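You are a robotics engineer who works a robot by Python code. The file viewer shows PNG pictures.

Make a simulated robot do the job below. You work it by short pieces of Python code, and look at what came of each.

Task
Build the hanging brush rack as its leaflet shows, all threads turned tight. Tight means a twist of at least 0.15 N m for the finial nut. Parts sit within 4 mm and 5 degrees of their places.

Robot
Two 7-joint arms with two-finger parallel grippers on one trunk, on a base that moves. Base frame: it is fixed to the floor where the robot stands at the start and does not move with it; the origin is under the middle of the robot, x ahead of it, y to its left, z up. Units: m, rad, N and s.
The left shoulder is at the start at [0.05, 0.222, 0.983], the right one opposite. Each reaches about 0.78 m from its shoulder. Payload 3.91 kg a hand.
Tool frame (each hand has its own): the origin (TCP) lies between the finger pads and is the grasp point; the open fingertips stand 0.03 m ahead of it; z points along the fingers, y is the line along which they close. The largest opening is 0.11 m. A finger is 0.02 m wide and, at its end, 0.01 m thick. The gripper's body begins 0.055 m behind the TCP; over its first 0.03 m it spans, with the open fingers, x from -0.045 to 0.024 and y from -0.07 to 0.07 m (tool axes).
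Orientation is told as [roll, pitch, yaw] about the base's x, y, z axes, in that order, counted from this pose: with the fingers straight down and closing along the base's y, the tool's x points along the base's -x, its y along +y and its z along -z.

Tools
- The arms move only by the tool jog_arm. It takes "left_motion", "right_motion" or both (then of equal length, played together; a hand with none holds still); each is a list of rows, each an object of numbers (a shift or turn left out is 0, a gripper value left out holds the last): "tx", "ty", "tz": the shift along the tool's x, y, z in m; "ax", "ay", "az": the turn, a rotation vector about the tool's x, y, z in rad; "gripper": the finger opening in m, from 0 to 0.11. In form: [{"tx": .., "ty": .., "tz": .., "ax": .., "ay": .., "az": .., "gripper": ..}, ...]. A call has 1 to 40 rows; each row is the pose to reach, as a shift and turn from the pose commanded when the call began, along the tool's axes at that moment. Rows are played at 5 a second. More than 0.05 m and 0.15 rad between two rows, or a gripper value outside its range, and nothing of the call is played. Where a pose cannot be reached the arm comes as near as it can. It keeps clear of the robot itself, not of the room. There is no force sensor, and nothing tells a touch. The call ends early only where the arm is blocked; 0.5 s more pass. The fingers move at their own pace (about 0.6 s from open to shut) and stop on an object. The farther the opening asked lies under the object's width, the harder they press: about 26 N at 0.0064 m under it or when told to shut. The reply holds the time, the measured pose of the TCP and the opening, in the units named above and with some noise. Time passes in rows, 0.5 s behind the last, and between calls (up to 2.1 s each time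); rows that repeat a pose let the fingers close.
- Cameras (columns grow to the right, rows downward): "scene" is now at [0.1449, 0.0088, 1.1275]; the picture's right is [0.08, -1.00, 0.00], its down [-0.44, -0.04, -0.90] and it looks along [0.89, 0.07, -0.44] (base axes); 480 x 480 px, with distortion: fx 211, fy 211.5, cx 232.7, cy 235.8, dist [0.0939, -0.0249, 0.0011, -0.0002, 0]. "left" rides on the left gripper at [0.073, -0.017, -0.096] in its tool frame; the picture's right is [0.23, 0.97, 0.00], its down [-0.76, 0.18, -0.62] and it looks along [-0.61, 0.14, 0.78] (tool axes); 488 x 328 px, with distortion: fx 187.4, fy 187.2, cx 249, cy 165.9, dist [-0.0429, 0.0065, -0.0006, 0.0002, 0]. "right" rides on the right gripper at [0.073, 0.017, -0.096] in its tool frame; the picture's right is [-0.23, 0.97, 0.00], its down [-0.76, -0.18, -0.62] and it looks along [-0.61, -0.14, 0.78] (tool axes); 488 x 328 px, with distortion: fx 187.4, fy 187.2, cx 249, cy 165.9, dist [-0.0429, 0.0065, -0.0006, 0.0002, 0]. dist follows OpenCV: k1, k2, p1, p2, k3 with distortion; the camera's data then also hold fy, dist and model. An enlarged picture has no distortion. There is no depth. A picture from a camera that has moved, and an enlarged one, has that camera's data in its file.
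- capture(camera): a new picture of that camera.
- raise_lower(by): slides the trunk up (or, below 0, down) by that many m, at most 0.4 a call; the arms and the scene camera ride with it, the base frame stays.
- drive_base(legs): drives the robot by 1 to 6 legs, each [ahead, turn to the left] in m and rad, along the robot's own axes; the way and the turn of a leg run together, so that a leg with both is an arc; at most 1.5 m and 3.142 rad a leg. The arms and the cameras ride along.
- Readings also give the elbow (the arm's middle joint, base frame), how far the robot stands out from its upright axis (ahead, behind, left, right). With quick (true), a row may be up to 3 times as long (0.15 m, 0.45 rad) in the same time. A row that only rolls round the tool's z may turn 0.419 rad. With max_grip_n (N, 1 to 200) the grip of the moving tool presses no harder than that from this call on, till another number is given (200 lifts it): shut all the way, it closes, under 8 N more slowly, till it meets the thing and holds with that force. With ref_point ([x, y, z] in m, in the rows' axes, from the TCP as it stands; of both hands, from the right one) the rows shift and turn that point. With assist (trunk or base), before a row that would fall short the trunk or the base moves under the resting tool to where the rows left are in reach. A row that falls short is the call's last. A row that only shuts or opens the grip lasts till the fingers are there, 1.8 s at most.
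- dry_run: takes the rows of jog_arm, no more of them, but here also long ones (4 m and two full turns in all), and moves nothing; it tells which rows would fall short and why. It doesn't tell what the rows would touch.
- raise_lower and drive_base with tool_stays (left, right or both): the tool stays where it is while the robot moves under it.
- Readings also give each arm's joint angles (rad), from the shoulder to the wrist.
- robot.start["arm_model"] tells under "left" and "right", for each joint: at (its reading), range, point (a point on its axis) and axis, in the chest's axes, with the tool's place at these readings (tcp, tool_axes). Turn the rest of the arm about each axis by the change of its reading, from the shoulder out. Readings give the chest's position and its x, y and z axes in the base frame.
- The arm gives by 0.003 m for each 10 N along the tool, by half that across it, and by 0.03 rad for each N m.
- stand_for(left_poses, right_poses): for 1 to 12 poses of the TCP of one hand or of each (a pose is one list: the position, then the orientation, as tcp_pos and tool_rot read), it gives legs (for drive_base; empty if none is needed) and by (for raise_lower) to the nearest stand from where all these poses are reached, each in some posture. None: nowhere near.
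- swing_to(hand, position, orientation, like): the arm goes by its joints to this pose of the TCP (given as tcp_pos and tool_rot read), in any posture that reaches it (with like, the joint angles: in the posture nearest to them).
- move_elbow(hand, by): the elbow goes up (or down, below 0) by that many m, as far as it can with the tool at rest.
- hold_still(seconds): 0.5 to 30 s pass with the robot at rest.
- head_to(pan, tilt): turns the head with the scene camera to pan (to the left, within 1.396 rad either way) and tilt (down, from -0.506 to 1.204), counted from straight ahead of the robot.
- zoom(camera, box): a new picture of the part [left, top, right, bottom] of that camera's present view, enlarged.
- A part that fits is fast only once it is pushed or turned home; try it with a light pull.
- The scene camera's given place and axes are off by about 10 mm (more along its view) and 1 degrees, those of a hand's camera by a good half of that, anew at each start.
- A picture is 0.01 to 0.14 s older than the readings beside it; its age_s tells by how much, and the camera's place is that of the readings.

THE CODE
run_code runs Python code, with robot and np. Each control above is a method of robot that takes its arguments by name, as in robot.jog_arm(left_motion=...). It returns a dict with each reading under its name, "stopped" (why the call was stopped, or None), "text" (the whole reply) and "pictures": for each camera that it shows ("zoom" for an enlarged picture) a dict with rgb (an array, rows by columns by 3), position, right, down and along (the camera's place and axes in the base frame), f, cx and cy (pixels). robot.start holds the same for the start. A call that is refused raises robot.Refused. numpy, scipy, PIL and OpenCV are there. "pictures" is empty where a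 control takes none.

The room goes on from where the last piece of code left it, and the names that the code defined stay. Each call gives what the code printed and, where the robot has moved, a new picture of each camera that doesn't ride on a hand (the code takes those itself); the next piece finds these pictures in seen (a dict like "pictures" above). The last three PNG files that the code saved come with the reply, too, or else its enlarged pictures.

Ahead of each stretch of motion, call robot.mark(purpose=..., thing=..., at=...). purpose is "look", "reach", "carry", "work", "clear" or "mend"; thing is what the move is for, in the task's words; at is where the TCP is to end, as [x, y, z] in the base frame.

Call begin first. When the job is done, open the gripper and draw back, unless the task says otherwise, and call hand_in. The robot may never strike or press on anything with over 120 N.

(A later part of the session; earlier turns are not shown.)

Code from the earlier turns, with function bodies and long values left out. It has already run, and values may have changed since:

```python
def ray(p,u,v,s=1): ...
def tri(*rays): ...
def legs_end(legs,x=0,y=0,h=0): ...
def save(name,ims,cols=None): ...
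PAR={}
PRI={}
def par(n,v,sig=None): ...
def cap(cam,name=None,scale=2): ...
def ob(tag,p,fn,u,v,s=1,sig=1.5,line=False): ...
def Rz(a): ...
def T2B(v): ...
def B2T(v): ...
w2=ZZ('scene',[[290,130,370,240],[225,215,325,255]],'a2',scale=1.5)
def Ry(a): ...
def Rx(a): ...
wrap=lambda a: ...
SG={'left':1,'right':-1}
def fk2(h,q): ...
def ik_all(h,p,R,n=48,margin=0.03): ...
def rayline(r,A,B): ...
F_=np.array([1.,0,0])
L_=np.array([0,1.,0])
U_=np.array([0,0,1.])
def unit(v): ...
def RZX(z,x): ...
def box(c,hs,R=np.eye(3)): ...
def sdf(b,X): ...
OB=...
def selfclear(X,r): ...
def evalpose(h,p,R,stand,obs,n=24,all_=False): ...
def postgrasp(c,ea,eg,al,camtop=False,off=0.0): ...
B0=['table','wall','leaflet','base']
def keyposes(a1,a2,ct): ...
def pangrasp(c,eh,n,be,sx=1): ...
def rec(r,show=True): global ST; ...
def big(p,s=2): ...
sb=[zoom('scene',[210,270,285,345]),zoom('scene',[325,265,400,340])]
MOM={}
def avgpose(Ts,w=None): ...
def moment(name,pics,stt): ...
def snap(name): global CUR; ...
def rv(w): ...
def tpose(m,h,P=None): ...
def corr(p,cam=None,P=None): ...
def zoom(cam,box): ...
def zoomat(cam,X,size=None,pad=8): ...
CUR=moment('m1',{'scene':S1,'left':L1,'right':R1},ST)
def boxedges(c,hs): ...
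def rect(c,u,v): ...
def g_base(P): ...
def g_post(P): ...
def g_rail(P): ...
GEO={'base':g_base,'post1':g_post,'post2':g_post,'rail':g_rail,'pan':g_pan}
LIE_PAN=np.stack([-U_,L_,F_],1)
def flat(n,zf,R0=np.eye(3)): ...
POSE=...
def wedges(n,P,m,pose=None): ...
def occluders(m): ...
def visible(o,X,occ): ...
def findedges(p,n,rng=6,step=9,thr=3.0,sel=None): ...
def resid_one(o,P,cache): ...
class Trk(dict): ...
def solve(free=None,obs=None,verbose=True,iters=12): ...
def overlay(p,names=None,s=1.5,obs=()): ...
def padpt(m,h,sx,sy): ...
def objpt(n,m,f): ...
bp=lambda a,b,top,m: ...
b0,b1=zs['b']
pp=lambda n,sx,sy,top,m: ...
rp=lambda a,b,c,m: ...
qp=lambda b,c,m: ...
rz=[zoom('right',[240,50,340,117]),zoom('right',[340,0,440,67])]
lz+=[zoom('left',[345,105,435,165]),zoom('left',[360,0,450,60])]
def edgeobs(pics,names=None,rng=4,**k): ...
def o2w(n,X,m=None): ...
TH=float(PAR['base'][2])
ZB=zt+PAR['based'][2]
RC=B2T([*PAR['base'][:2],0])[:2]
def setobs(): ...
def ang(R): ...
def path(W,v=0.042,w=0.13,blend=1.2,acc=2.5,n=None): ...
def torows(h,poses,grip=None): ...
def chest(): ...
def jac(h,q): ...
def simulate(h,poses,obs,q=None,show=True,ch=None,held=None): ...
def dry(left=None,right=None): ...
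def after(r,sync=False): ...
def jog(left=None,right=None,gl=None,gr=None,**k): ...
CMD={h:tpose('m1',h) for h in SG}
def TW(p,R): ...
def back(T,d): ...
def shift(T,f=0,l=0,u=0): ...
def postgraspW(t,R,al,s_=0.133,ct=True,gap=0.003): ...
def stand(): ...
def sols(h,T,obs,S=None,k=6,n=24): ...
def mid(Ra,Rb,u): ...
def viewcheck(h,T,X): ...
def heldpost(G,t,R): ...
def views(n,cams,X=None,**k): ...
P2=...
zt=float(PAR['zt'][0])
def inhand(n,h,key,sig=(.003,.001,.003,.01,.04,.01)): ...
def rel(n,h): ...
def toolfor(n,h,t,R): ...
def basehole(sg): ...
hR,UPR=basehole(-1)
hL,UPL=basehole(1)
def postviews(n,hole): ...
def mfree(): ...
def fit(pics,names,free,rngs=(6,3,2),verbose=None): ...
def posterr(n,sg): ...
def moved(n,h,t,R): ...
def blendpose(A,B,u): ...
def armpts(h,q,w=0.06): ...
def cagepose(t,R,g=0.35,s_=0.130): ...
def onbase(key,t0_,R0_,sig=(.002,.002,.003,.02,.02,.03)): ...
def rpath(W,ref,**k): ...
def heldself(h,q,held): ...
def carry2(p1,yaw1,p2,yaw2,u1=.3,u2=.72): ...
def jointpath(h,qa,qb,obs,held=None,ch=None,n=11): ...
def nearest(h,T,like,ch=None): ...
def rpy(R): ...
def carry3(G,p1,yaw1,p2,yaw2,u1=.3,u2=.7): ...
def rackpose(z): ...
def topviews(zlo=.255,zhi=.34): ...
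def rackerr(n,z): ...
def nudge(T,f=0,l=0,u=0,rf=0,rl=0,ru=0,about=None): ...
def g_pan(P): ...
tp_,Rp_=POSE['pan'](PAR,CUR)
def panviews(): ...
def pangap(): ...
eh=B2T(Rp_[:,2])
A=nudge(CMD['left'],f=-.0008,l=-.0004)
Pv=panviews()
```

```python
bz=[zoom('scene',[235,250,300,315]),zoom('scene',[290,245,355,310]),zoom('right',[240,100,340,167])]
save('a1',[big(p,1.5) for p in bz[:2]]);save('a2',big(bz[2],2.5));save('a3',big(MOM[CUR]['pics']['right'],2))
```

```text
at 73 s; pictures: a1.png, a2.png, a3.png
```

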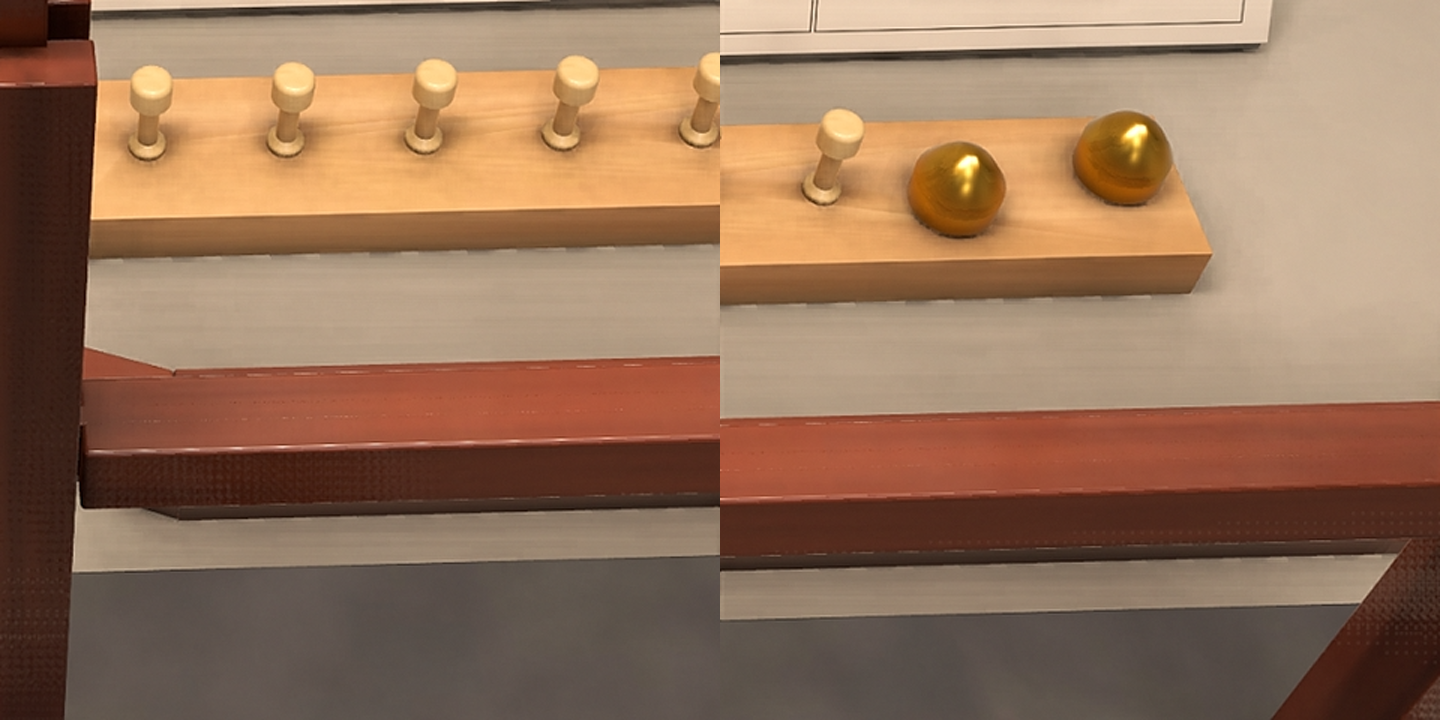

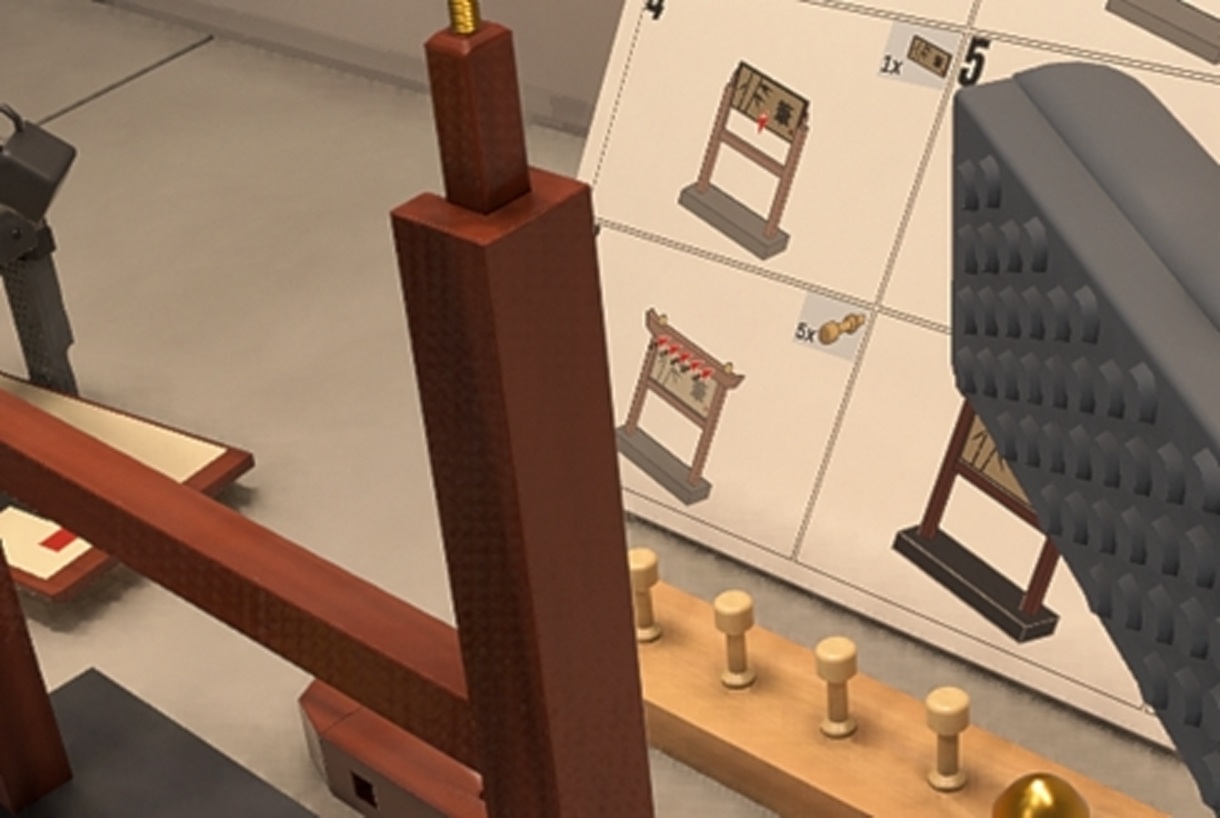

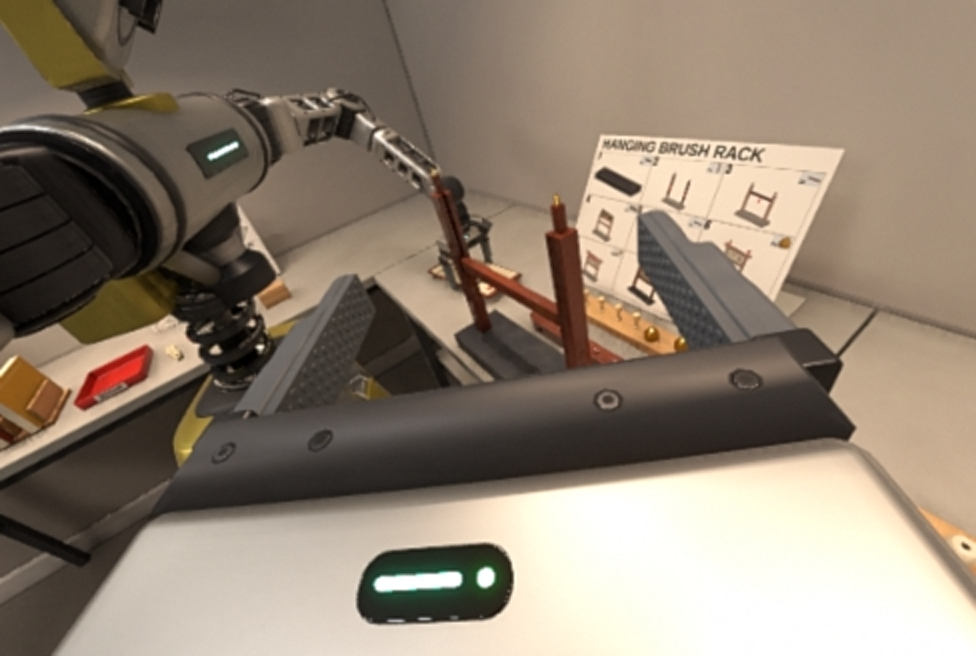

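```python
par('beamd',[0.014,0.028,0.156,0.0055,0.045,0.014,0.003],[.003,.005,.01,.001,.01,.004,.001]);par('horn',[0.19,0.045,0.18,0.012],.02)
def circ(c,u,v,r,n=8):
    c,u,v=map(np.array,(c,u,v));V=[c+r/np.cos(np.pi/n)**.67*(u*np.cos(a)+v*np.sin(a)) for a in np.arange(n+1)*2*np.pi/n];return list(zip(V,V[1:]))
def g_beam(P):
    a,H,L,r,sp_,hz,hr=P['beamd'];ty,tz,ly,lz_=P['horn'];s_=P['based'][3];A=np.array
    B=[((0,0,H/2),(a,L,H/2))]+[((0,g*(L+.012),H/2+.008),(a,.012,H/2-.003)) for g in(-1,1)]
    E=[(A([x,-L,z]),A([x,L,z])) for x in(-a,a) for z in(0,H)]
    for g in(-1,1):
        for x in(-a,a): E+=[(A([x,g*L,H]),A([x,g*ty,tz])),(A([x,g*ty,tz]),A([x,g*ly,lz_])),(A([x,g*ly,lz_]),A([x,g*L,0]))]
        E+=[(A([-a,g*ty,tz]),A([a,g*ty,tz])),(A([-a,g*ly,lz_]),A([a,g*ly,lz_]))]
        for z in(0,H): E+=rect((0,g*s_,z),(r,0,0),(0,r,0))
    return B,E
GEO['beam']=g_beam
par('beam',[*T2B([.768,-.19,0])[:2],TH],.1);POSE['beam']=flat('beam',lambda P:P['beamd'][0],LIE_PAN)
OBS=[]
def bpt(f,m): return objpt('beam',m,lambda P:f(*P['beamd'],*P['horn']))
for p,f,u,v in[(sb[0],lambda a,H,L,r,s,hz,hr,ty,tz,ly,lz:[-a,L,0],421,20),(sb[0],lambda a,H,L,*k:[a,L,0],417,72),(sb[0],lambda *k:[0,.135,0],495,44),
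  (sb[1],lambda a,H,L,*k:[-a,-L,0],550,41),(sb[1],lambda a,H,L,*k:[a,-L,0],508,96),(sb[1],lambda *k:[0,-.135,0],451,72),
  (b1,lambda a,H,L,*k:[-a,-L,H],539,142),(b1,lambda a,H,L,*k:[-a,-L,0],576,183),(b1,lambda a,H,L,*k:[a,-L,0],564,250),
  (b1,lambda a,H,L,r,s,hz,hr,ty,tz,ly,lz:[-a,-ty,tz],620,125),(b1,lambda a,H,L,r,s,hz,hr,ty,tz,ly,lz:[-a,-ly,lz],627,173),
  (b0,lambda a,H,L,r,s,hz,hr,ty,tz,ly,lz:[-a,ty,tz],224,100),(b0,lambda a,H,L,r,s,hz,hr,ty,tz,ly,lz:[-a,ly,lz],267,147),
  (b0,lambda a,H,L,*k:[-a,L,H],327,113),(b0,lambda a,H,L,*k:[-a,L,0],329,153),
  (b1,lambda a,H,L,r,s,hz,*k:[-a,0,hz],88,171),(b1,lambda a,H,L,r,s,hz,*k:[-a,-s,hz],223,168),(b1,lambda a,H,L,r,s,hz,*k:[-a,-2*s,hz],359,165),
  (b0,lambda a,H,L,r,s,hz,*k:[-a,2*s,hz],518,129),(b0,lambda a,H,L,r,s,hz,*k:[-a,s,hz],651,126),
  (rz[0],lambda a,H,L,r,s,hz,*k:[-a,-2*s,hz],458,456),(rz[0],lambda a,H,L,r,s,hz,*k:[-a,-s,hz],572,383),(rz[0],lambda a,H,L,r,s,hz,*k:[-a,0,hz],693,305),
  (lz[3],lambda a,H,L,r,s,hz,*k:[-a,-2*s,hz],387,480),(lz[3],lambda a,H,L,r,s,hz,*k:[-a,-s,hz],502,450),(lz[3],lambda a,H,L,r,s,hz,*k:[-a,0,hz],622,418),
  (rz[1],lambda a,H,L,r,s,hz,hr,ty,tz,ly,lz:[-a,ty,tz],421,453),(rz[1],lambda a,H,L,r,s,hz,hr,ty,tz,ly,lz:[-a,ly,lz],357,393)]:
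    ob('beam',p,bpt(f,p['m']),u,v,1.5,1.5)
solve(free=['beam','beamd','horn'],verbose=[])
BP=[b0,b1,sb[0],sb[1],rz[0],rz[1],lz[3],P2[6],P2[8],P2[9]]
keep={k:POSE.pop(k) for k in('post1','post2','rail','pan')}
E=edgeobs(BP,['beam'],2);solve(free=['beam','beamd','horn'],obs=OBS+E,verbose=['beam','beamd','horn'])
save('a1',[overlay(p,['beam'],s=1) for p in(b0,b1,P2[6])])
POSE.update(keep)
print(B2T([*PAR['beam'][:2],0]),PAR['beam'][2]-TH)
cA,cB,cC=corr(bz[0]),corr(bz[1]),corr(w2[1]|{'m':'m0'})
cR=corr(P2[6])
heads=[tri(ray(cA,u,v,1.5),ray(cC,u2-720,v2,1.5))[0] for (u,v),(u2,v2) in zip([(151,81),(293,77),(436,74),(577,71)],[(843,291),(919,290),(995,289),(1071,287)])]+[tri(ray(cB,121,125,1.5),ray(cC,1146-720,286,1.5))[0]]
print('heads',np.array([B2T(x) for x in heads]))
print('collar',np.array([B2T(tri(ray(cA,u,v,1.5),ray(cC,u2-720,v2,1.5))[0]) for (u,v),(u2,v2) in zip([(147,145),(285,141)],[(843,342),(918,341)])]))
print('holder top RF',B2T(tri(ray(cB,491,253,1.5),ray(cb1:=corr(b1),339,93,1.5))[0]))
print('nut tops',B2T(tri(ray(cB,243,156,1.5),ray(cb1,140,10,1.5))[0]),'nut mid',B2T(tri(ray(cB,237,190,1.5),ray(cb1,137,52,1.5))[0]),B2T(tri(ray(cB,402,159,1.5),ray(cb1,266,40,1.5))[0]))
d=np.linalg.norm(heads[2]-cA['position']);print('head dia',44/1.5/cA['f']*((heads[2]-cA['position'])@cA['along']),'nut dia',97/1.5/cB['f']*((heads[4]-cB['position'])@cB['along']))
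```

```text
n 583 med|r| 0.25 outl 0.01
beam [ 0.7815 -0.1433  0.0902] +- [0.     0.     0.0002]
beamd [0.0128 0.0294 0.1554 0.0052 0.045  0.0148 0.003 ] +- [0.     0.0001 0.0002 0.     0.0002 0.0003 0.001 ]
horn [0.1896 0.0413 0.1763 0.0082] +- [0.0001 0.0002 0.0001 0.0001]
[ 0.7651 -0.2144  0.    ] -0.0015916839805392852
heads [[ 0.8707 -0.0581  0.8121]
 [ 0.8712 -0.098   0.8116]
 [ 0.8712 -0.138   0.8115]
 [ 0.8706 -0.1777  0.812 ]
 [ 0.8703 -0.2173  0.812 ]]
collar [[ 0.8709 -0.0584  0.7823]
 [ 0.8715 -0.0984  0.7818]]
holder top RF [ 0.8471 -0.3231  0.7795]
nut tops [ 0.8631 -0.2517  0.8061] nut mid [ 0.864  -0.2537  0.7892] [ 0.8741 -0.3043  0.7884]
head dia 0.012299892084010318 nut dia 0.026899185321688477
at 73 s; pictures: a1.png
```

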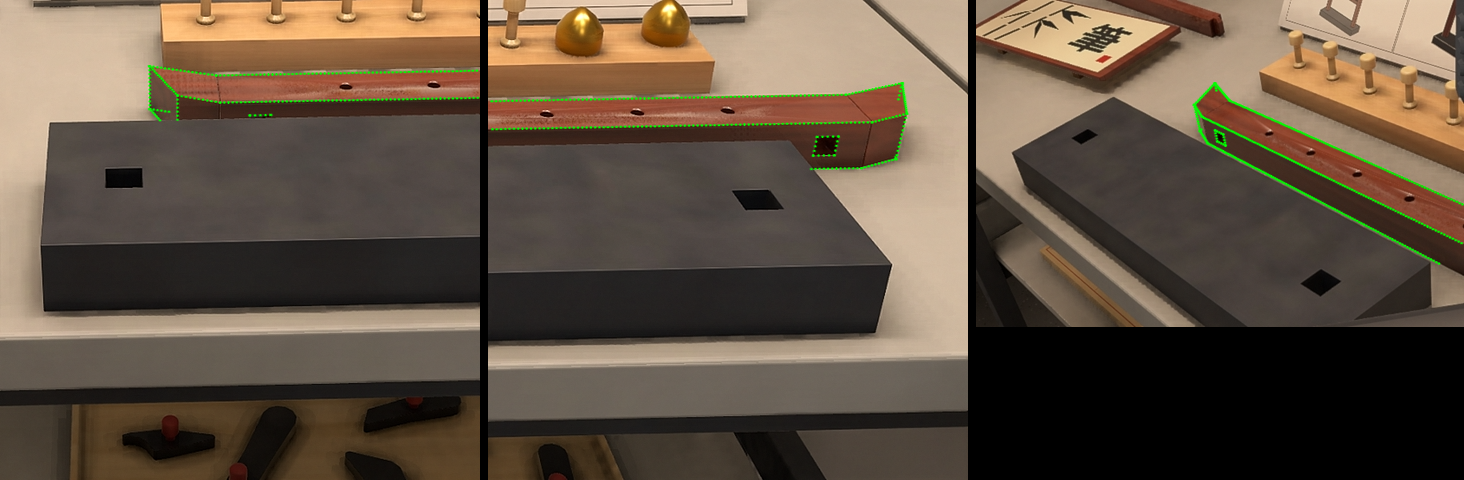

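```python
OB['panel']=box([*RC,ZB+.215],[.004,.13,.054]);OB['beam']=box([*RC,ZB+.295],[.013,.19,.026])
RK3=B0+['postL','postR','rail'];RK4=RK3+['panel'];RK5=RK4+['beam']
S0_=stand();print(S0_)
def sc(h,poses,S,obs,n=16): return min(evalpose(h,np.array(p),R,S,obs,n)[0] for p,R in poses)
beampick=lambda be,sx:[([.78,-.2144-.02*np.sin(be),.807],RZX([0,np.sin(be),-np.cos(be)],sx*L_))]
panplace=[([RC[0]-.017,RC[1],ZB+z],RZX(F_,-L_)) for z in(.225,.365)]
beamplace=lambda be:[([RC[0]-.004-.03*np.cos(be)-.01*np.sin(be),RC[1]-.02*np.sin(be),ZB+z],RZX(Rz(be)@F_,L_)) for z in(.285,.335)]
print('beam pick from here, by heading')
for hd in(-.434,-.2,0,.2,.4,.6):
    print(hd,[[round(sc('right',beampick(be,1),(S0_[0],S0_[1],hd,cz),RK3),1) for be in(0,.3)] for cz in(1.0,1.1,1.2,1.235)])
print('place panel (left) / beam (right)')
for f0,l0_,hd in[(S0_[0],S0_[1],-.434),(.28,.053,-.434),(.22,.08,-.434),(.16,.11,-.434),(.346,.022,0),(.2,.022,0),(.14,.022,0),(.2,-.02,.25),(.15,-.03,.25),(.2,-.1,0),(.25,-.2,0),(.25,-.3,.3),(.35,-.35,.5),(.35,-.42,.7)]:
    print((round(f0,2),round(l0_,2),hd),[(round(sc('left',panplace,(f0,l0_,hd,cz),RK3),1),round(sc('right',beamplace(0),(f0,l0_,hd,cz),RK4),1)) for cz in(1.1,1.2)])
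C=CMD['left'];T_=TW(*panplace[1]);T0=TW(np.array([.75,.15,1.15]),RZX([1,0,-1],-L_))
dry(left=path([C,shift(C,u=.1),T0,T_,TW(*panplace[0])]))
```

```text
(np.float64(0.3450745193982814), np.float64(0.020945549934177892), np.float64(-0.4307813982762635), np.float64(1.2065))
beam pick from here, by heading
-0.434 [[np.float64(-0.6), np.float64(-0.4)], [np.float64(-0.8), np.float64(-0.4)], [np.float64(-0.2), np.float64(-0.6)], [np.float64(0.2), np.float64(-0.6)]]
-0.2 [[np.float64(-1.0), np.float64(-0.2)], [np.float64(-0.9), np.float64(-0.1)], [np.float64(-0.5), np.float64(-0.2)], [np.float64(-0.1), np.float64(-0.3)]]
0 [[np.float64(-0.7), np.float64(-0.0)], [np.float64(-0.6), np.float64(0.0)], [np.float64(-0.6), np.float64(-0.0)], [np.float64(-0.3), np.float64(0.2)]]
0.2 [[np.float64(-0.6), np.float64(0.4)], [np.float64(-0.3), np.float64(0.4)], [np.float64(-0.4), np.float64(0.6)], [np.float64(0.1), np.float64(0.7)]]
0.4 [[np.float64(0.7), np.float64(0.7)], [np.float64(0.4), np.float64(0.7)], [np.float64(0.6), np.float64(0.6)], [np.float64(0.7), np.float64(0.7)]]
0.6 [[np.float64(0.9), np.float64(0.7)], [np.float64(0.8), np.float64(0.7)], [np.float64(1.0), np.float64(0.7)], [np.float64(0.6), np.float64(0.7)]]
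place panel (left) / beam (right)
(np.float64(0.35), np.float64(0.02), -0.434) [(np.float64(-0.8), -9), (np.float64(0.1), -9)]
(0.28, 0.05, -0.434) [(np.float64(0.3), np.float64(0.1)), (np.float64(0.4), np.float64(0.3))]
(0.22, 0.08, -0.434) [(np.float64(0.6), np.float64(1.0)), (np.float64(0.5), np.float64(1.1))]
(0.16, 0.11, -0.434) [(np.float64(0.9), np.float64(2.0)), (np.float64(0.9), np.float64(2.1))]
(0.35, 0.02, 0) [(-9, -9), (-9, -9)]
(0.2, 0.02, 0) [(np.float64(0.4), -9), (np.float64(0.3), -9)]
(0.14, 0.02, 0) [(np.float64(0.3), np.float64(0.8)), (np.float64(0.4), np.float64(1.0))]
(0.2, -0.02, 0.25) [(-9, -9), (-9, -9)]
(0.15, -0.03, 0.25) [(-9, -9), (-9, np.float64(0.2))]
(0.2, -0.1, 0) [(np.float64(1.5), np.float64(0.8)), (np.float64(1.3), np.float64(1.0))]
(0.25, -0.2, 0) [(np.float64(0.4), np.float64(0.7)), (np.float64(0.4), np.float64(0.9))]
(0.25, -0.3, 0.3) [(np.float64(0.6), np.float64(0.3)), (np.float64(0.6), np.float64(0.6))]
(0.35, -0.35, 0.5) [(-9, -9), (-9, -9)]
(0.35, -0.42, 0.7) [(np.float64(0.4), -9), (np.float64(0.4), -9)]
dry: left hand would fall short: row 7, 8, 9, 10, 11, 12, 13, 14, 15, 16, 17, 18, 19, 20, 21, 22 (row 7: joint 4 at its end (1 is at the shoulder); short by 0.008 m and 0.017 rad; the last pose is in reach with the trunk moved by -0.05 m; with assist the robot looks for a place from which the rows are in reach)
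at 73 s; pictures: scene
```

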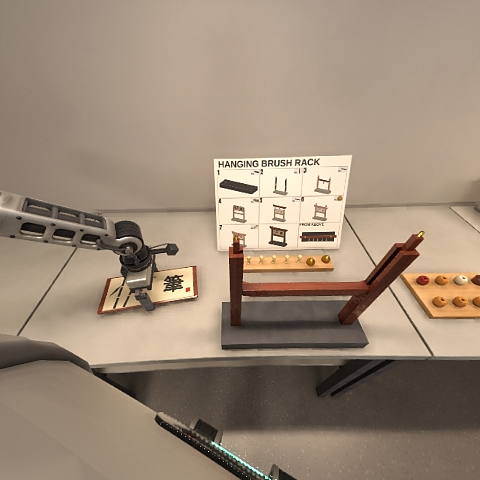

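```python
PEGL=[-.058,-.098,-.138,-.178,-.218];HOLEL=[RC[1]+k*.045 for k in(2,1,0,-1,-2)]
def pegpick(l,tau,yaw=0):
    z=Rz(yaw)@np.array([0,np.sin(tau),-np.cos(tau)]);return (np.array([.871,l,.807])-z*.022,RZX(z,U_))
def pegins(l,tau,d=0,roll=0):
    z=Rx(roll)@np.array([np.cos(tau),0,-np.sin(tau)]);return (np.array([.642-d,l,ZB+.2848])-z*.022,RZX(z,-F_))
nutpick=[([.864,-.2535,.812],RZX(-U_,-L_)),([.874,-.304,.812],RZX(-U_,-L_))]
nutscrew=[([RC[0],RC[1]+s_*.135,ZB+.335],RZX(-U_,x)) for s_ in(1,-1) for x in(F_,-F_,L_,-L_)]
OB['leaflet']=box([0.988,-0.168,zt+0.14],[0.006,0.213,0.152],Ry(0.4))
out=[]
for f0 in(.35,.31):
 for l0_ in(-.1,-.2,-.28,-.36):
  for hd in(0.0,.25,.5,.75):
    for cz in(1.1,1.2):
        S=(f0,l0_,hd,cz)
        v=[sc('right',beampick(0,1),S,RK4,12),sc('right',nutpick,S,RK5,12),sc('right',nutscrew,S,B0,12),sc('right',[pegpick(l,1.1) for l in PEGL[::4]],S,RK5+['holder'][:0],12),sc('right',[pegins(l,1.1,.025) for l in HOLEL[::2]],S,RK4,12)]
        out.append((min(v),S,v))
out.sort(key=lambda x:-x[0])
for o in out[:14]: print(o[1],np.round(o[2],1))
```

```text
(0.31, -0.36, 0.75, 1.2) [1.  0.8 1.  0.4 0.7]
(0.31, -0.36, 0.75, 1.1) [1.  0.8 0.8 0.4 0.8]
(0.35, -0.36, 0.75, 1.2) [1.  0.8 0.9 0.4 0.7]
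(0.31, -0.28, 0.75, 1.1) [1.  0.8 1.2 0.4 0.3]
(0.31, -0.28, 0.5, 1.2) [0.9 0.8 1.3 0.4 0.2]
(0.31, -0.28, 0.5, 1.1) [1.  0.8 1.  0.4 0.1]
(0.31, -0.2, 0.25, 1.1) [0.5 0.8 1.  0.4 0.1]
(0.35, -0.36, 0.75, 1.1) [ 1.   0.8  0.8  0.4 -0. ]
(0.31, -0.1, 0.0, 1.1) [-0.3  0.3  1.2  0.2  0.1]
(0.35, -0.28, 0.75, 1.1) [ 1.   0.8  1.1  0.4 -0.7]
(0.35, -0.2, 0.25, 1.1) [ 0.8  0.8  1.   0.4 -0.8]
(0.35, -0.28, 0.5, 1.1) [ 1.   0.8  0.9  0.4 -0.9]
(0.35, -0.1, 0.0, 1.1) [ 0.1  0.8  1.   0.4 -9. ]
(0.35, -0.1, 0.0, 1.2) [ 0.1  0.3  1.3 -0.1 -9. ]
at 73 s; pictures: none, as the robot has not moved
```

```python
r=jog(left=[CMD['left']],gl=0.0)
inhand('pan','left','h4',(.002,.002,.002,.02,.03,.005))
Pv=panviews();fit(Pv,['pan'],['h4'],(5,3,2));pangap()
a,A=rel('pan','left');HP=(np.array([a+A@np.array([0,y,z]) for y in np.linspace(-.127,.127,7) for z in(-.052,0,.05)]),np.full(21,0.004))
PH=toolfor('pan','left',*rackpose(0.313+0.055));c,Rch=chest();C=shift(CMD['left'],u=.13)
o0=simulate('left',path([CMD['left'],C]),RK3,show=False)
for d,dh in[(.2,0),(.24,0),(.28,0),(.22,.15)]:
    e=legs_end([[-d,dh]]);D=Rz(dh);c2=c+Rch@np.array([e[0],e[1],0]);C2=(c2+D@(C[0]-c),D@C[1])
    Cp=path([C2,(T2B([.63,.18,1.10]),mid(C2[1],PH[1],.4)),(T2B([.64,.0,1.20]),mid(C2[1],PH[1],.85)),shift(PH,u=.035),(*PH,.5)])+path([PH,shift(PH,u=-.14)])
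    o=simulate('left',Cp,RK3,q=o0[-1][0],ch=(c2,D@Rch),show=False)
    print(d,dh,B2T(c2).round(2),len(Cp),o[-7][0].round(2),o[-1][0].round(2),max(x[1] for x in o)<1e-3,[(x[2],round(x[3],3)) for x in(o[-7],o[-1])],o[-1][4].round(2))
```

```text
["left joints allow a turn about the tool's z of: [2.793, -3.316]"]
m30 left T [0.7958 0.2288 0.7947] dev mm [ 0.3 -1.  -0.4] mrad [0. 1. 1.] w 0.1074 q [ 1.4   1.27 -2.18  1.86 -1.9   0.86 -0.27]
m30 right T [ 0.5002 -0.462   1.159 ] dev mm [ 0.2 -2.  -1. ] mrad [1. 1. 0.] w 0.1099 q [ 1.57  1.72 -1.72  1.65  0.    1.46 -1.72]
t 74.0 chest [0.345  0.021  1.2065] hd -0.434
n 442 med|r| 0.18 outl 0.0
h4 [ 0.0004 -0.     -0.0004  0.0002 -0.0006 -0.0021] +- [0.0008 0.0001 0.0001 0.0018 0.0013 0.001 ]
gaps far,near mm [[-0.21, -0.3], [-0.18, -0.33]] panel centre in tool [ 0.0002 -0.001   0.0173] normal [ 0.0029 -0.0008  1.    ]
0.2 0 [0.16 0.1  1.21] 25 [ 1.88 -0.16 -2.07  1.44 -2.59  1.82  0.49] [ 1.57 -0.27 -2.27  1.24 -2.7   1.79  0.68] True [('self', np.float64(0.095)), ('rail', np.float64(0.065))] [0.52 0.08 1.19]
0.24 0 [0.13 0.12 1.21] 25 [ 1.82 -0.17 -2.06  1.26 -2.66  1.7   0.41] [ 1.51 -0.28 -2.26  1.04 -2.76  1.65  0.6 ] True [('self', np.float64(0.099)), ('rail', np.float64(0.065))] [0.48 0.1  1.18]
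0.28 0 [0.09 0.14 1.21] 26 [ 1.76 -0.21 -2.07  1.05 -2.69  1.56  0.35] [ 1.45 -0.33 -2.26  0.78 -2.78  1.48  0.53] True [('self', np.float64(0.099)), ('rail', np.float64(0.065))] [0.43 0.1  1.16]
0.22 0.15 [0.14 0.1  1.21] 26 [ 1.83 -0.3  -2.05  1.25 -2.65  1.66  0.42] [ 1.5  -0.4  -2.25  1.02 -2.79  1.62  0.59] True [('self', np.float64(0.086)), ('rail', np.float64(0.065))] [0.47 0.1  1.17]
at 74 s; pictures: scene, 453_zoom.png, 454_zoom.png, 455_zoom.png
```

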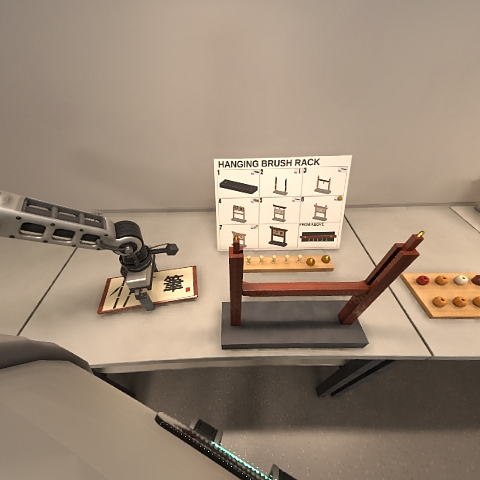

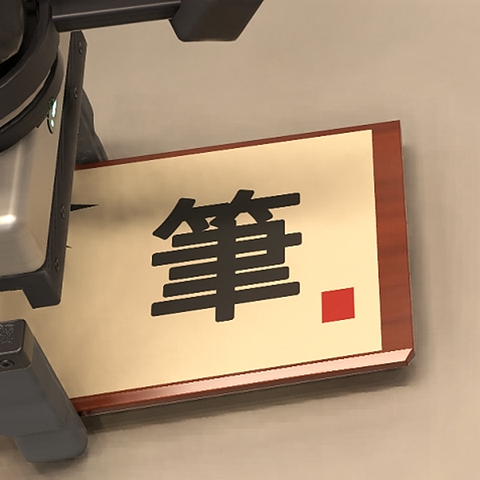

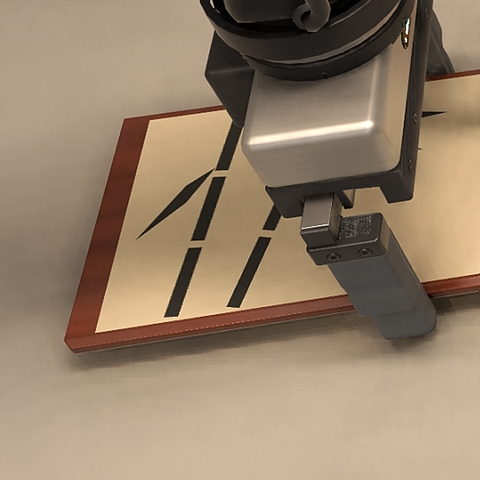

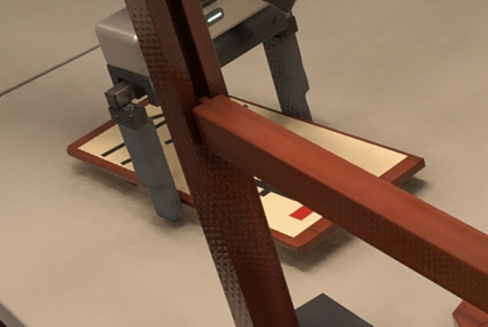

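```python
for d,dh in[(.2,-.1),(.22,-.15),(.24,-.2),(.22,-.3),(.26,-.3)]:
    e=legs_end([[-d,dh]]);D=Rz(dh);c2=c+Rch@np.array([e[0],e[1],0]);C2=(c2+D@(C[0]-c),D@C[1])
    Cp=path([C2,(T2B([.63,.16,1.10]),mid(C2[1],PH[1],.4)),(T2B([.64,.0,1.20]),mid(C2[1],PH[1],.85)),shift(PH,u=.035),(*PH,.5)]);n_=len(Cp);Cp+=path([PH,shift(PH,u=-.143)])+[shift(PH,u=-.143,f=-.03)]
    o=simulate('left',Cp,RK3,q=o0[-1][0],ch=(c2,D@Rch),show=False)
    print(d,dh,B2T(c2).round(2),B2T(C2[0]).round(2),n_,o[n_-1][0].round(2),o[-2][0].round(2),o[-1][0].round(2),max(x[1] for x in o)<1e-3,round(min(x[3] for x in o),3),o[-1][4].round(2))
```

```text
0.2 -0.1 [0.17 0.11 1.21] [0.64 0.28 0.93] 19 [ 1.91 -0.08 -2.11  1.51 -2.54  1.88  0.54] [ 1.59 -0.19 -2.29  1.31 -2.66  1.85  0.73] [ 1.58 -0.23 -2.28  1.36 -2.63  1.93  0.75] True 0.064 [0.53 0.06 1.2 ]
0.22 -0.15 [0.15 0.13 1.21] [0.63 0.27 0.93] 18 [ 1.87 -0.03 -2.1   1.47 -2.58  1.86  0.5 ] [ 1.56 -0.14 -2.27  1.26 -2.69  1.83  0.69] [ 1.56 -0.17 -2.26  1.32 -2.67  1.91  0.71] True 0.064 [0.52 0.07 1.19]
0.24 -0.2 [0.14 0.14 1.21] [0.62 0.26 0.93] 18 [ 1.85  0.02 -2.09  1.42 -2.62  1.85  0.46] [ 1.54 -0.09 -2.25  1.21 -2.72  1.8   0.66] [ 1.55 -0.12 -2.24  1.27 -2.7   1.88  0.68] True 0.064 [0.52 0.08 1.19]
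0.22 -0.3 [0.16 0.14 1.21] [0.65 0.21 0.93] 18 [ 1.94  0.08 -2.19  1.58 -2.48  1.93  0.59] [ 1.62 -0.03 -2.33  1.38 -2.58  1.91  0.79] [ 1.62 -0.07 -2.32  1.43 -2.54  1.98  0.82] False 0.064 [0.54 0.05 1.21]
0.26 -0.3 [0.13 0.16 1.21] [0.62 0.23 0.93] 18 [ 1.83  0.11 -2.09  1.42 -2.64  1.86  0.45] [ 1.54  0.   -2.24  1.2  -2.73  1.81  0.65] [ 1.54 -0.03 -2.22  1.26 -2.71  1.89  0.67] True 0.064 [0.52 0.08 1.18]
at 74 s; pictures: none, as the robot has not moved
```

```python
robot.mark(purpose='carry',thing='panel',at=shift(PH,u=-.14)[0].tolist())
r=jog(left=path([CMD['left'],(*shift(CMD['left'],u=.02),.4),shift(CMD['left'],u=.13)],v=.035))
Pv=panviews();fit(Pv,['pan'],['h4'],(5,3,2));pangap()
a,A=rel('pan','left')
if abs(A[2,0]-1)<0.002 and ST['left_width']>0.106:
    def drive(legs,**k):
        c0,R0_=chest();r=robot.drive_base(legs=legs,**k);after(r,sync=True);return r
    r=drive([[-0.24,-0.1]])
save('a1',[overlay(MOM[CUR]['pics'][c],s=1.5) for c in('left','right')])
```

```text
["left joints allow a turn about the tool's z of: [2.618, -3.316]"]
m31 left T [0.7955 0.229  0.926 ] dev mm [-0.  -0.8  0.9] mrad [ 0.  2. -0.] w 0.1074 q [ 1.64  1.51 -1.97  2.1  -1.74  1.29 -0.38]
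m31 right T [ 0.5003 -0.462   1.1589] dev mm [ 0.3 -2.  -1.1] mrad [1. 1. 1.] w 0.1099 q [ 1.57  1.72 -1.72  1.65  0.    1.46 -1.72]
t 75.9 chest [0.3451 0.0209 1.2065] hd -0.434
n 445 med|r| 0.2 outl 0.0
h4 [ 0.0007  0.     -0.0004  0.0005 -0.     -0.0026] +- [0.0009 0.0001 0.0001 0.0016 0.0012 0.001 ]
gaps far,near mm [[-0.2, -0.31], [-0.18, -0.33]] panel centre in tool [ 0.0005 -0.001   0.0173] normal [ 0.0034 -0.0011  1.    ]
m32 left T [0.5958 0.298  0.9265] dev mm [0. 0. 0.] mrad [0. 0. 0.] w 0.1074 q [ 1.64  1.51 -1.97  2.1  -1.74  1.29 -0.38]
m32 right T [ 0.2343 -0.3606  1.1594] dev mm [0. 0. 0.] mrad [0. 0. 0.] w 0.1099 q [ 1.57  1.72 -1.72  1.65  0.    1.46 -1.72]
t 78.0 chest [0.1279 0.1357 1.2068] hd -0.531
at 78 s; pictures: scene, a1.png
```

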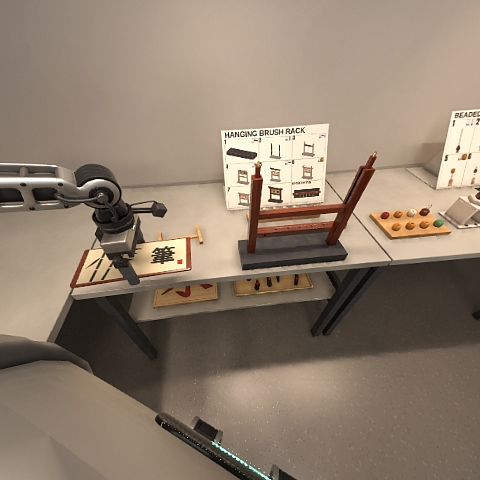

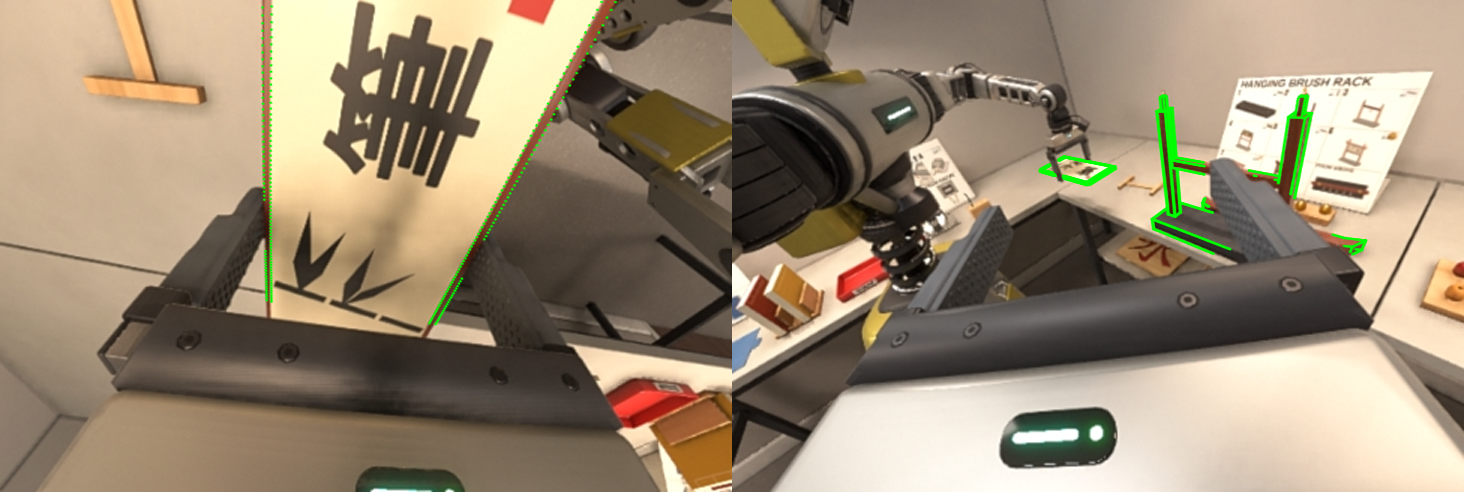

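```python
Pv=[zoomat('scene',[hR,hL]),zoomat('scene',[hR+U_*.15,hR+U_*.31]),zoomat('scene',[hL+U_*.15,hL+U_*.31]),zoomat('right',[hR+U_*.15,hL+U_*.31]),zoomat('right',[hL,hL+U_*.1],60)]+panviews()[:3]
fit(Pv,['base','post1','post2','rail','pan'],['h4']);print([PAR[k] for k in mfree()])
PH=toolfor('pan','left',*rackpose(0.313+0.055));C=CMD['left']
Cp=path([C,(T2B([.62,.16,1.11]),mid(C[1],PH[1],.4)),(T2B([.64,.0,1.205]),mid(C[1],PH[1],.85)),shift(PH,u=.035),(*PH,.5)])
o=simulate('left',Cp,RK3,held=HP);ext=Cp+path([PH,shift(PH,u=-.143)])+[shift(PH,u=-.143,f=-.03)]
tx=robot.dry_run(left_motion=torows('left',ext))['text'];print(tx)
if tx=='every row is in reach' and min(x[3] for x in o[:-3])>.015:
    r=jog(left=Cp)
    Pv=topviews(.255,.36)+[zoomat('scene',o2w('pan',[[0,s_*.13,z] for z in(-.055,.055) for s_ in(-1,1)])),zoom('left',[150,0,488,227])]
    save('a1',[overlay(p,s=1) for p in Pv],3)
```

```text
n 884 med|r| 0.2 outl 0.0
h4 [-0.      0.0008 -0.0008  0.0212 -0.0005 -0.0019] +- [0.002  0.0003 0.0002 0.0095 0.0027 0.0013]
[array([ 0., -0., -0.,  0., -0.,  0.]), array([-0.0003,  0.0013, -0.0001,  0.0008,  0.0007,  0.0008]), array([ 0.0018, -0.0012,  0.0011,  0.0014,  0.003 ,  0.0013])]
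l 0 [ 1.65  1.51 -1.96  2.12 -1.76  1.3  -0.35]  table 0.152 elb [0.46 0.54 1.2 ]
l 3 [ 1.78  1.37 -1.84  2.29 -1.88  1.47 -0.06]  postL 0.1 elb [0.5  0.51 1.22]
l 6 [ 1.92  1.05 -1.75  2.31 -1.99  1.68  0.2 ]  postL 0.032 elb [0.54 0.44 1.26]
l 9 [ 1.97  0.68 -1.79  2.18 -2.22  1.84  0.36]  postL 0.047 elb [0.56 0.34 1.3 ]
l 12 [ 1.99  0.33 -1.9   1.89 -2.46  1.88  0.39]  postL 0.046 elb [0.55 0.24 1.32]
l 15 [ 1.88  0.   -1.99  1.43 -2.61  1.79  0.38]  postL 0.033 elb [0.52 0.14 1.29]
l 18 [ 1.81 -0.08 -2.04  1.31 -2.65  1.75  0.4 ]  postL 0.007 elb [0.51 0.12 1.27]
every row is in reach
["left joints allow a turn about the tool's z of: [3.665, -2.618]"]
m33 left T [ 0.6643 -0.1454  1.1619] dev mm [-1.2 -0.1  0.3] mrad [-2.  6. -3.] w 0.1074 q [ 1.88 -0.12 -2.14  1.31 -2.53  1.7   0.48]
m33 right T [ 0.234  -0.3606  1.1592] dev mm [-0.3  0.  -0.2] mrad [ 1.  1. -0.] w 0.1099 q [ 1.57  1.72 -1.73  1.65  0.    1.46 -1.72]
t 82.2 chest [0.1276 0.1358 1.2072] hd -0.531
at 82 s; pictures: scene, a1.png
```

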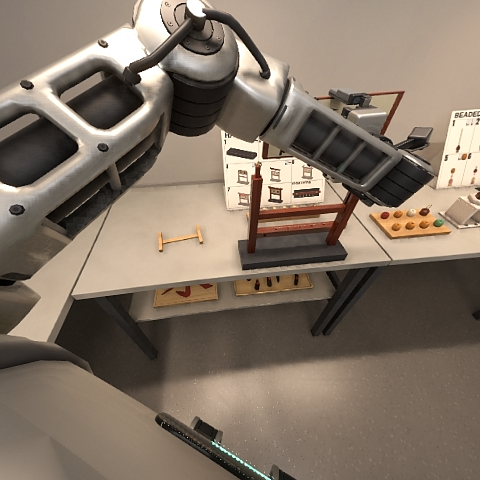

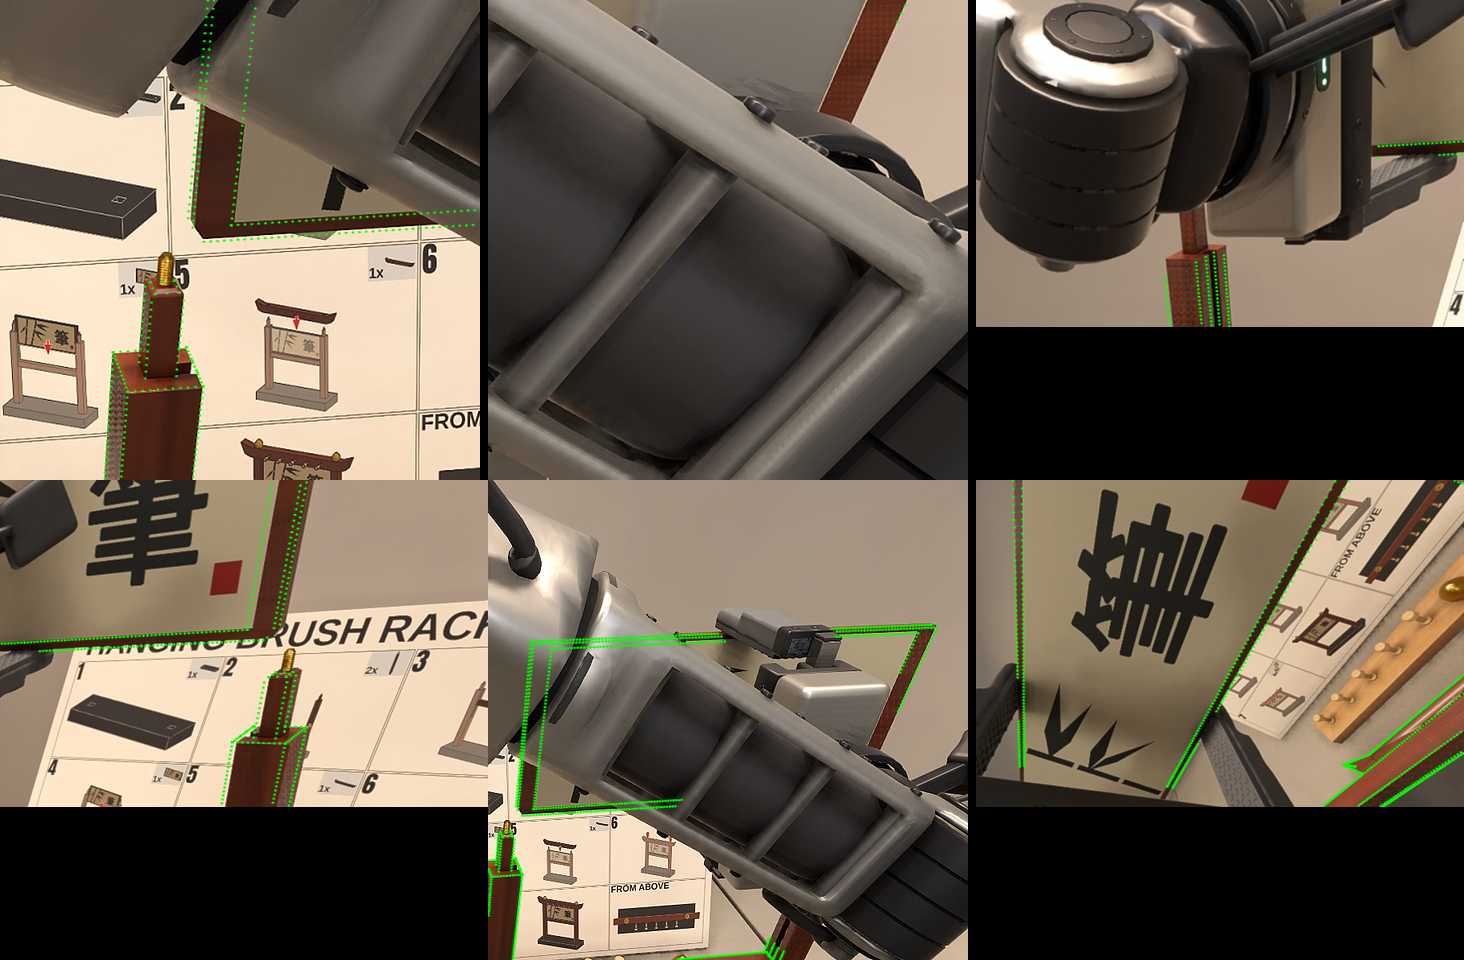

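```python
STAND=[None]
def newstand(key,moms):
    par(key,np.zeros(6),[.003,.003,.0005,.001,.001,.005]);STAND[0]=key
    for m in moms: MOM[m]['stand']=key
def tpose(m,h,P=None):
    P=P or PAR;t,R=MOM[m][h];e=P[m+h];t,R=t+e[:3],rv(e[3:])@R
    k=MOM[m].get('stand')
    if k:
        s_=P[k];c=np.array(MOM[m]['st']['chest position'])*[1,1,0];D=rv(s_[3:]);t,R=c+D@(t-c)+s_[:3],D@R
    return t,R
def snap(name):
    global CUR
    CUR=moment(name,{c:cap(c) for c in('scene','left','right')},ST);MOM[CUR]['stand']=STAND[0];return CUR
def mfree(): return [CUR+'left',CUR+'right',CUR+'scene']+([STAND[0]] if STAND[0] else [])
def occluders(m):
    out=[]
    for n in POSE:
        t,R=POSE[n](PAR,m)
        out+=[(t+R@np.array(c),np.array(hs)-0.0004,R) for c,hs in GEO[n](PAR)[0]]
    s_=MOM[m]['st'];c0=np.array(s_['chest position']);Rch=np.array(s_['chest axes']).T
    for h in SG:
        t,R=tpose(m,h);w=MOM[m]['w'+h]/2
        for c,hs in [((0,g*(w+.005),.015),(.0112,.006,.016)) for g in(-1,1)]+[((0,g*(w+.007),-.028),(.012,.008,.03)) for g in(-1,1)]+[((0,0,-.078),(.026,.06,.025)),((-.035,0,-.105),(.012,.018,.025)),((0,0,-.165),(.042,.042,.07))]:
            out.append((t+R@np.array(c),np.array(hs),R))
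        if True:
            out.append((t+R@np.array([.086,-.02*SG[h],-.112]),np.array([.012,.012,.012]),R))
        o=fk2(h,np.array(s_[h+'_joint angles']))
        out.append((c0+Rch@(o[3]+o[4])/2,np.array([.05,.042,.185]),Rch@o[6]));out.append((c0+Rch@(o[2]+o[3])/2,np.array([.06,.05,.18]),Rch@o[5]))
    return out
newstand('mSA2',['m32','m33'])
for k in('m32left','m32right','m32scene'): PAR[k][:]=0
PAR['h4']=np.array([0.0007,0,-0.0004,0.0005,0,-0.0026]);PRI['h4']=(PAR['h4'].copy(),np.array([.001,.0003,.0003,.003,.004,.002]))
Pv=topviews(.255,.36)+[zoom('left',[150,0,488,227]),zoomat('scene',[hR,hL]),zoomat('right',o2w('pan',[[0,-.13,z] for z in(-.055,.055)]+[[0,0,0]])),zoomat('right',[hL,hL+U_*.2],60),zoomat('scene',o2w('pan',[[0,-.13,.05]]),50)]
E33=fit(Pv,['base','post1','post2','rail','pan','beam'],['h4'],(7,4,2),verbose=['h4','mSA2']);print([PAR[k] for k in mfree()]);rackerr('pan',.313+.055)
save('a1',[overlay(Pv[i],s=1) for i in(0,3,6,4,5,7)],3)
```

```text
n 893 med|r| 0.22 outl 0.0
h4 [ 0.0009  0.     -0.0002  0.0039  0.     -0.0013] +- [0.0004 0.0001 0.0002 0.0023 0.0024 0.0011]
mSA2 [ 0.0001  0.0012  0.0003  0.0001  0.0001 -0.0006] +- [0.0007 0.0008 0.0003 0.0005 0.0005 0.0008]
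[array([ 0.0002, -0.0003,  0.0001, -0.0003, -0.0002, -0.0002]), array([-0.0004,  0.0009,  0.    , -0.0003, -0.0003,  0.0006]), array([ 0.0008, -0.0018,  0.0006,  0.0015,  0.0014,  0.0007]), array([ 0.0001,  0.0012,  0.0003,  0.0001,  0.0001, -0.0006])]
pan centre mm [-0.22 -0.6   0.76] rot mrad [-1.7 23.5 -4.7] L [ 0.4 -0.6  0.5] R [-0.8 -0.6  1. ]
at 82 s; pictures: a1.png
```

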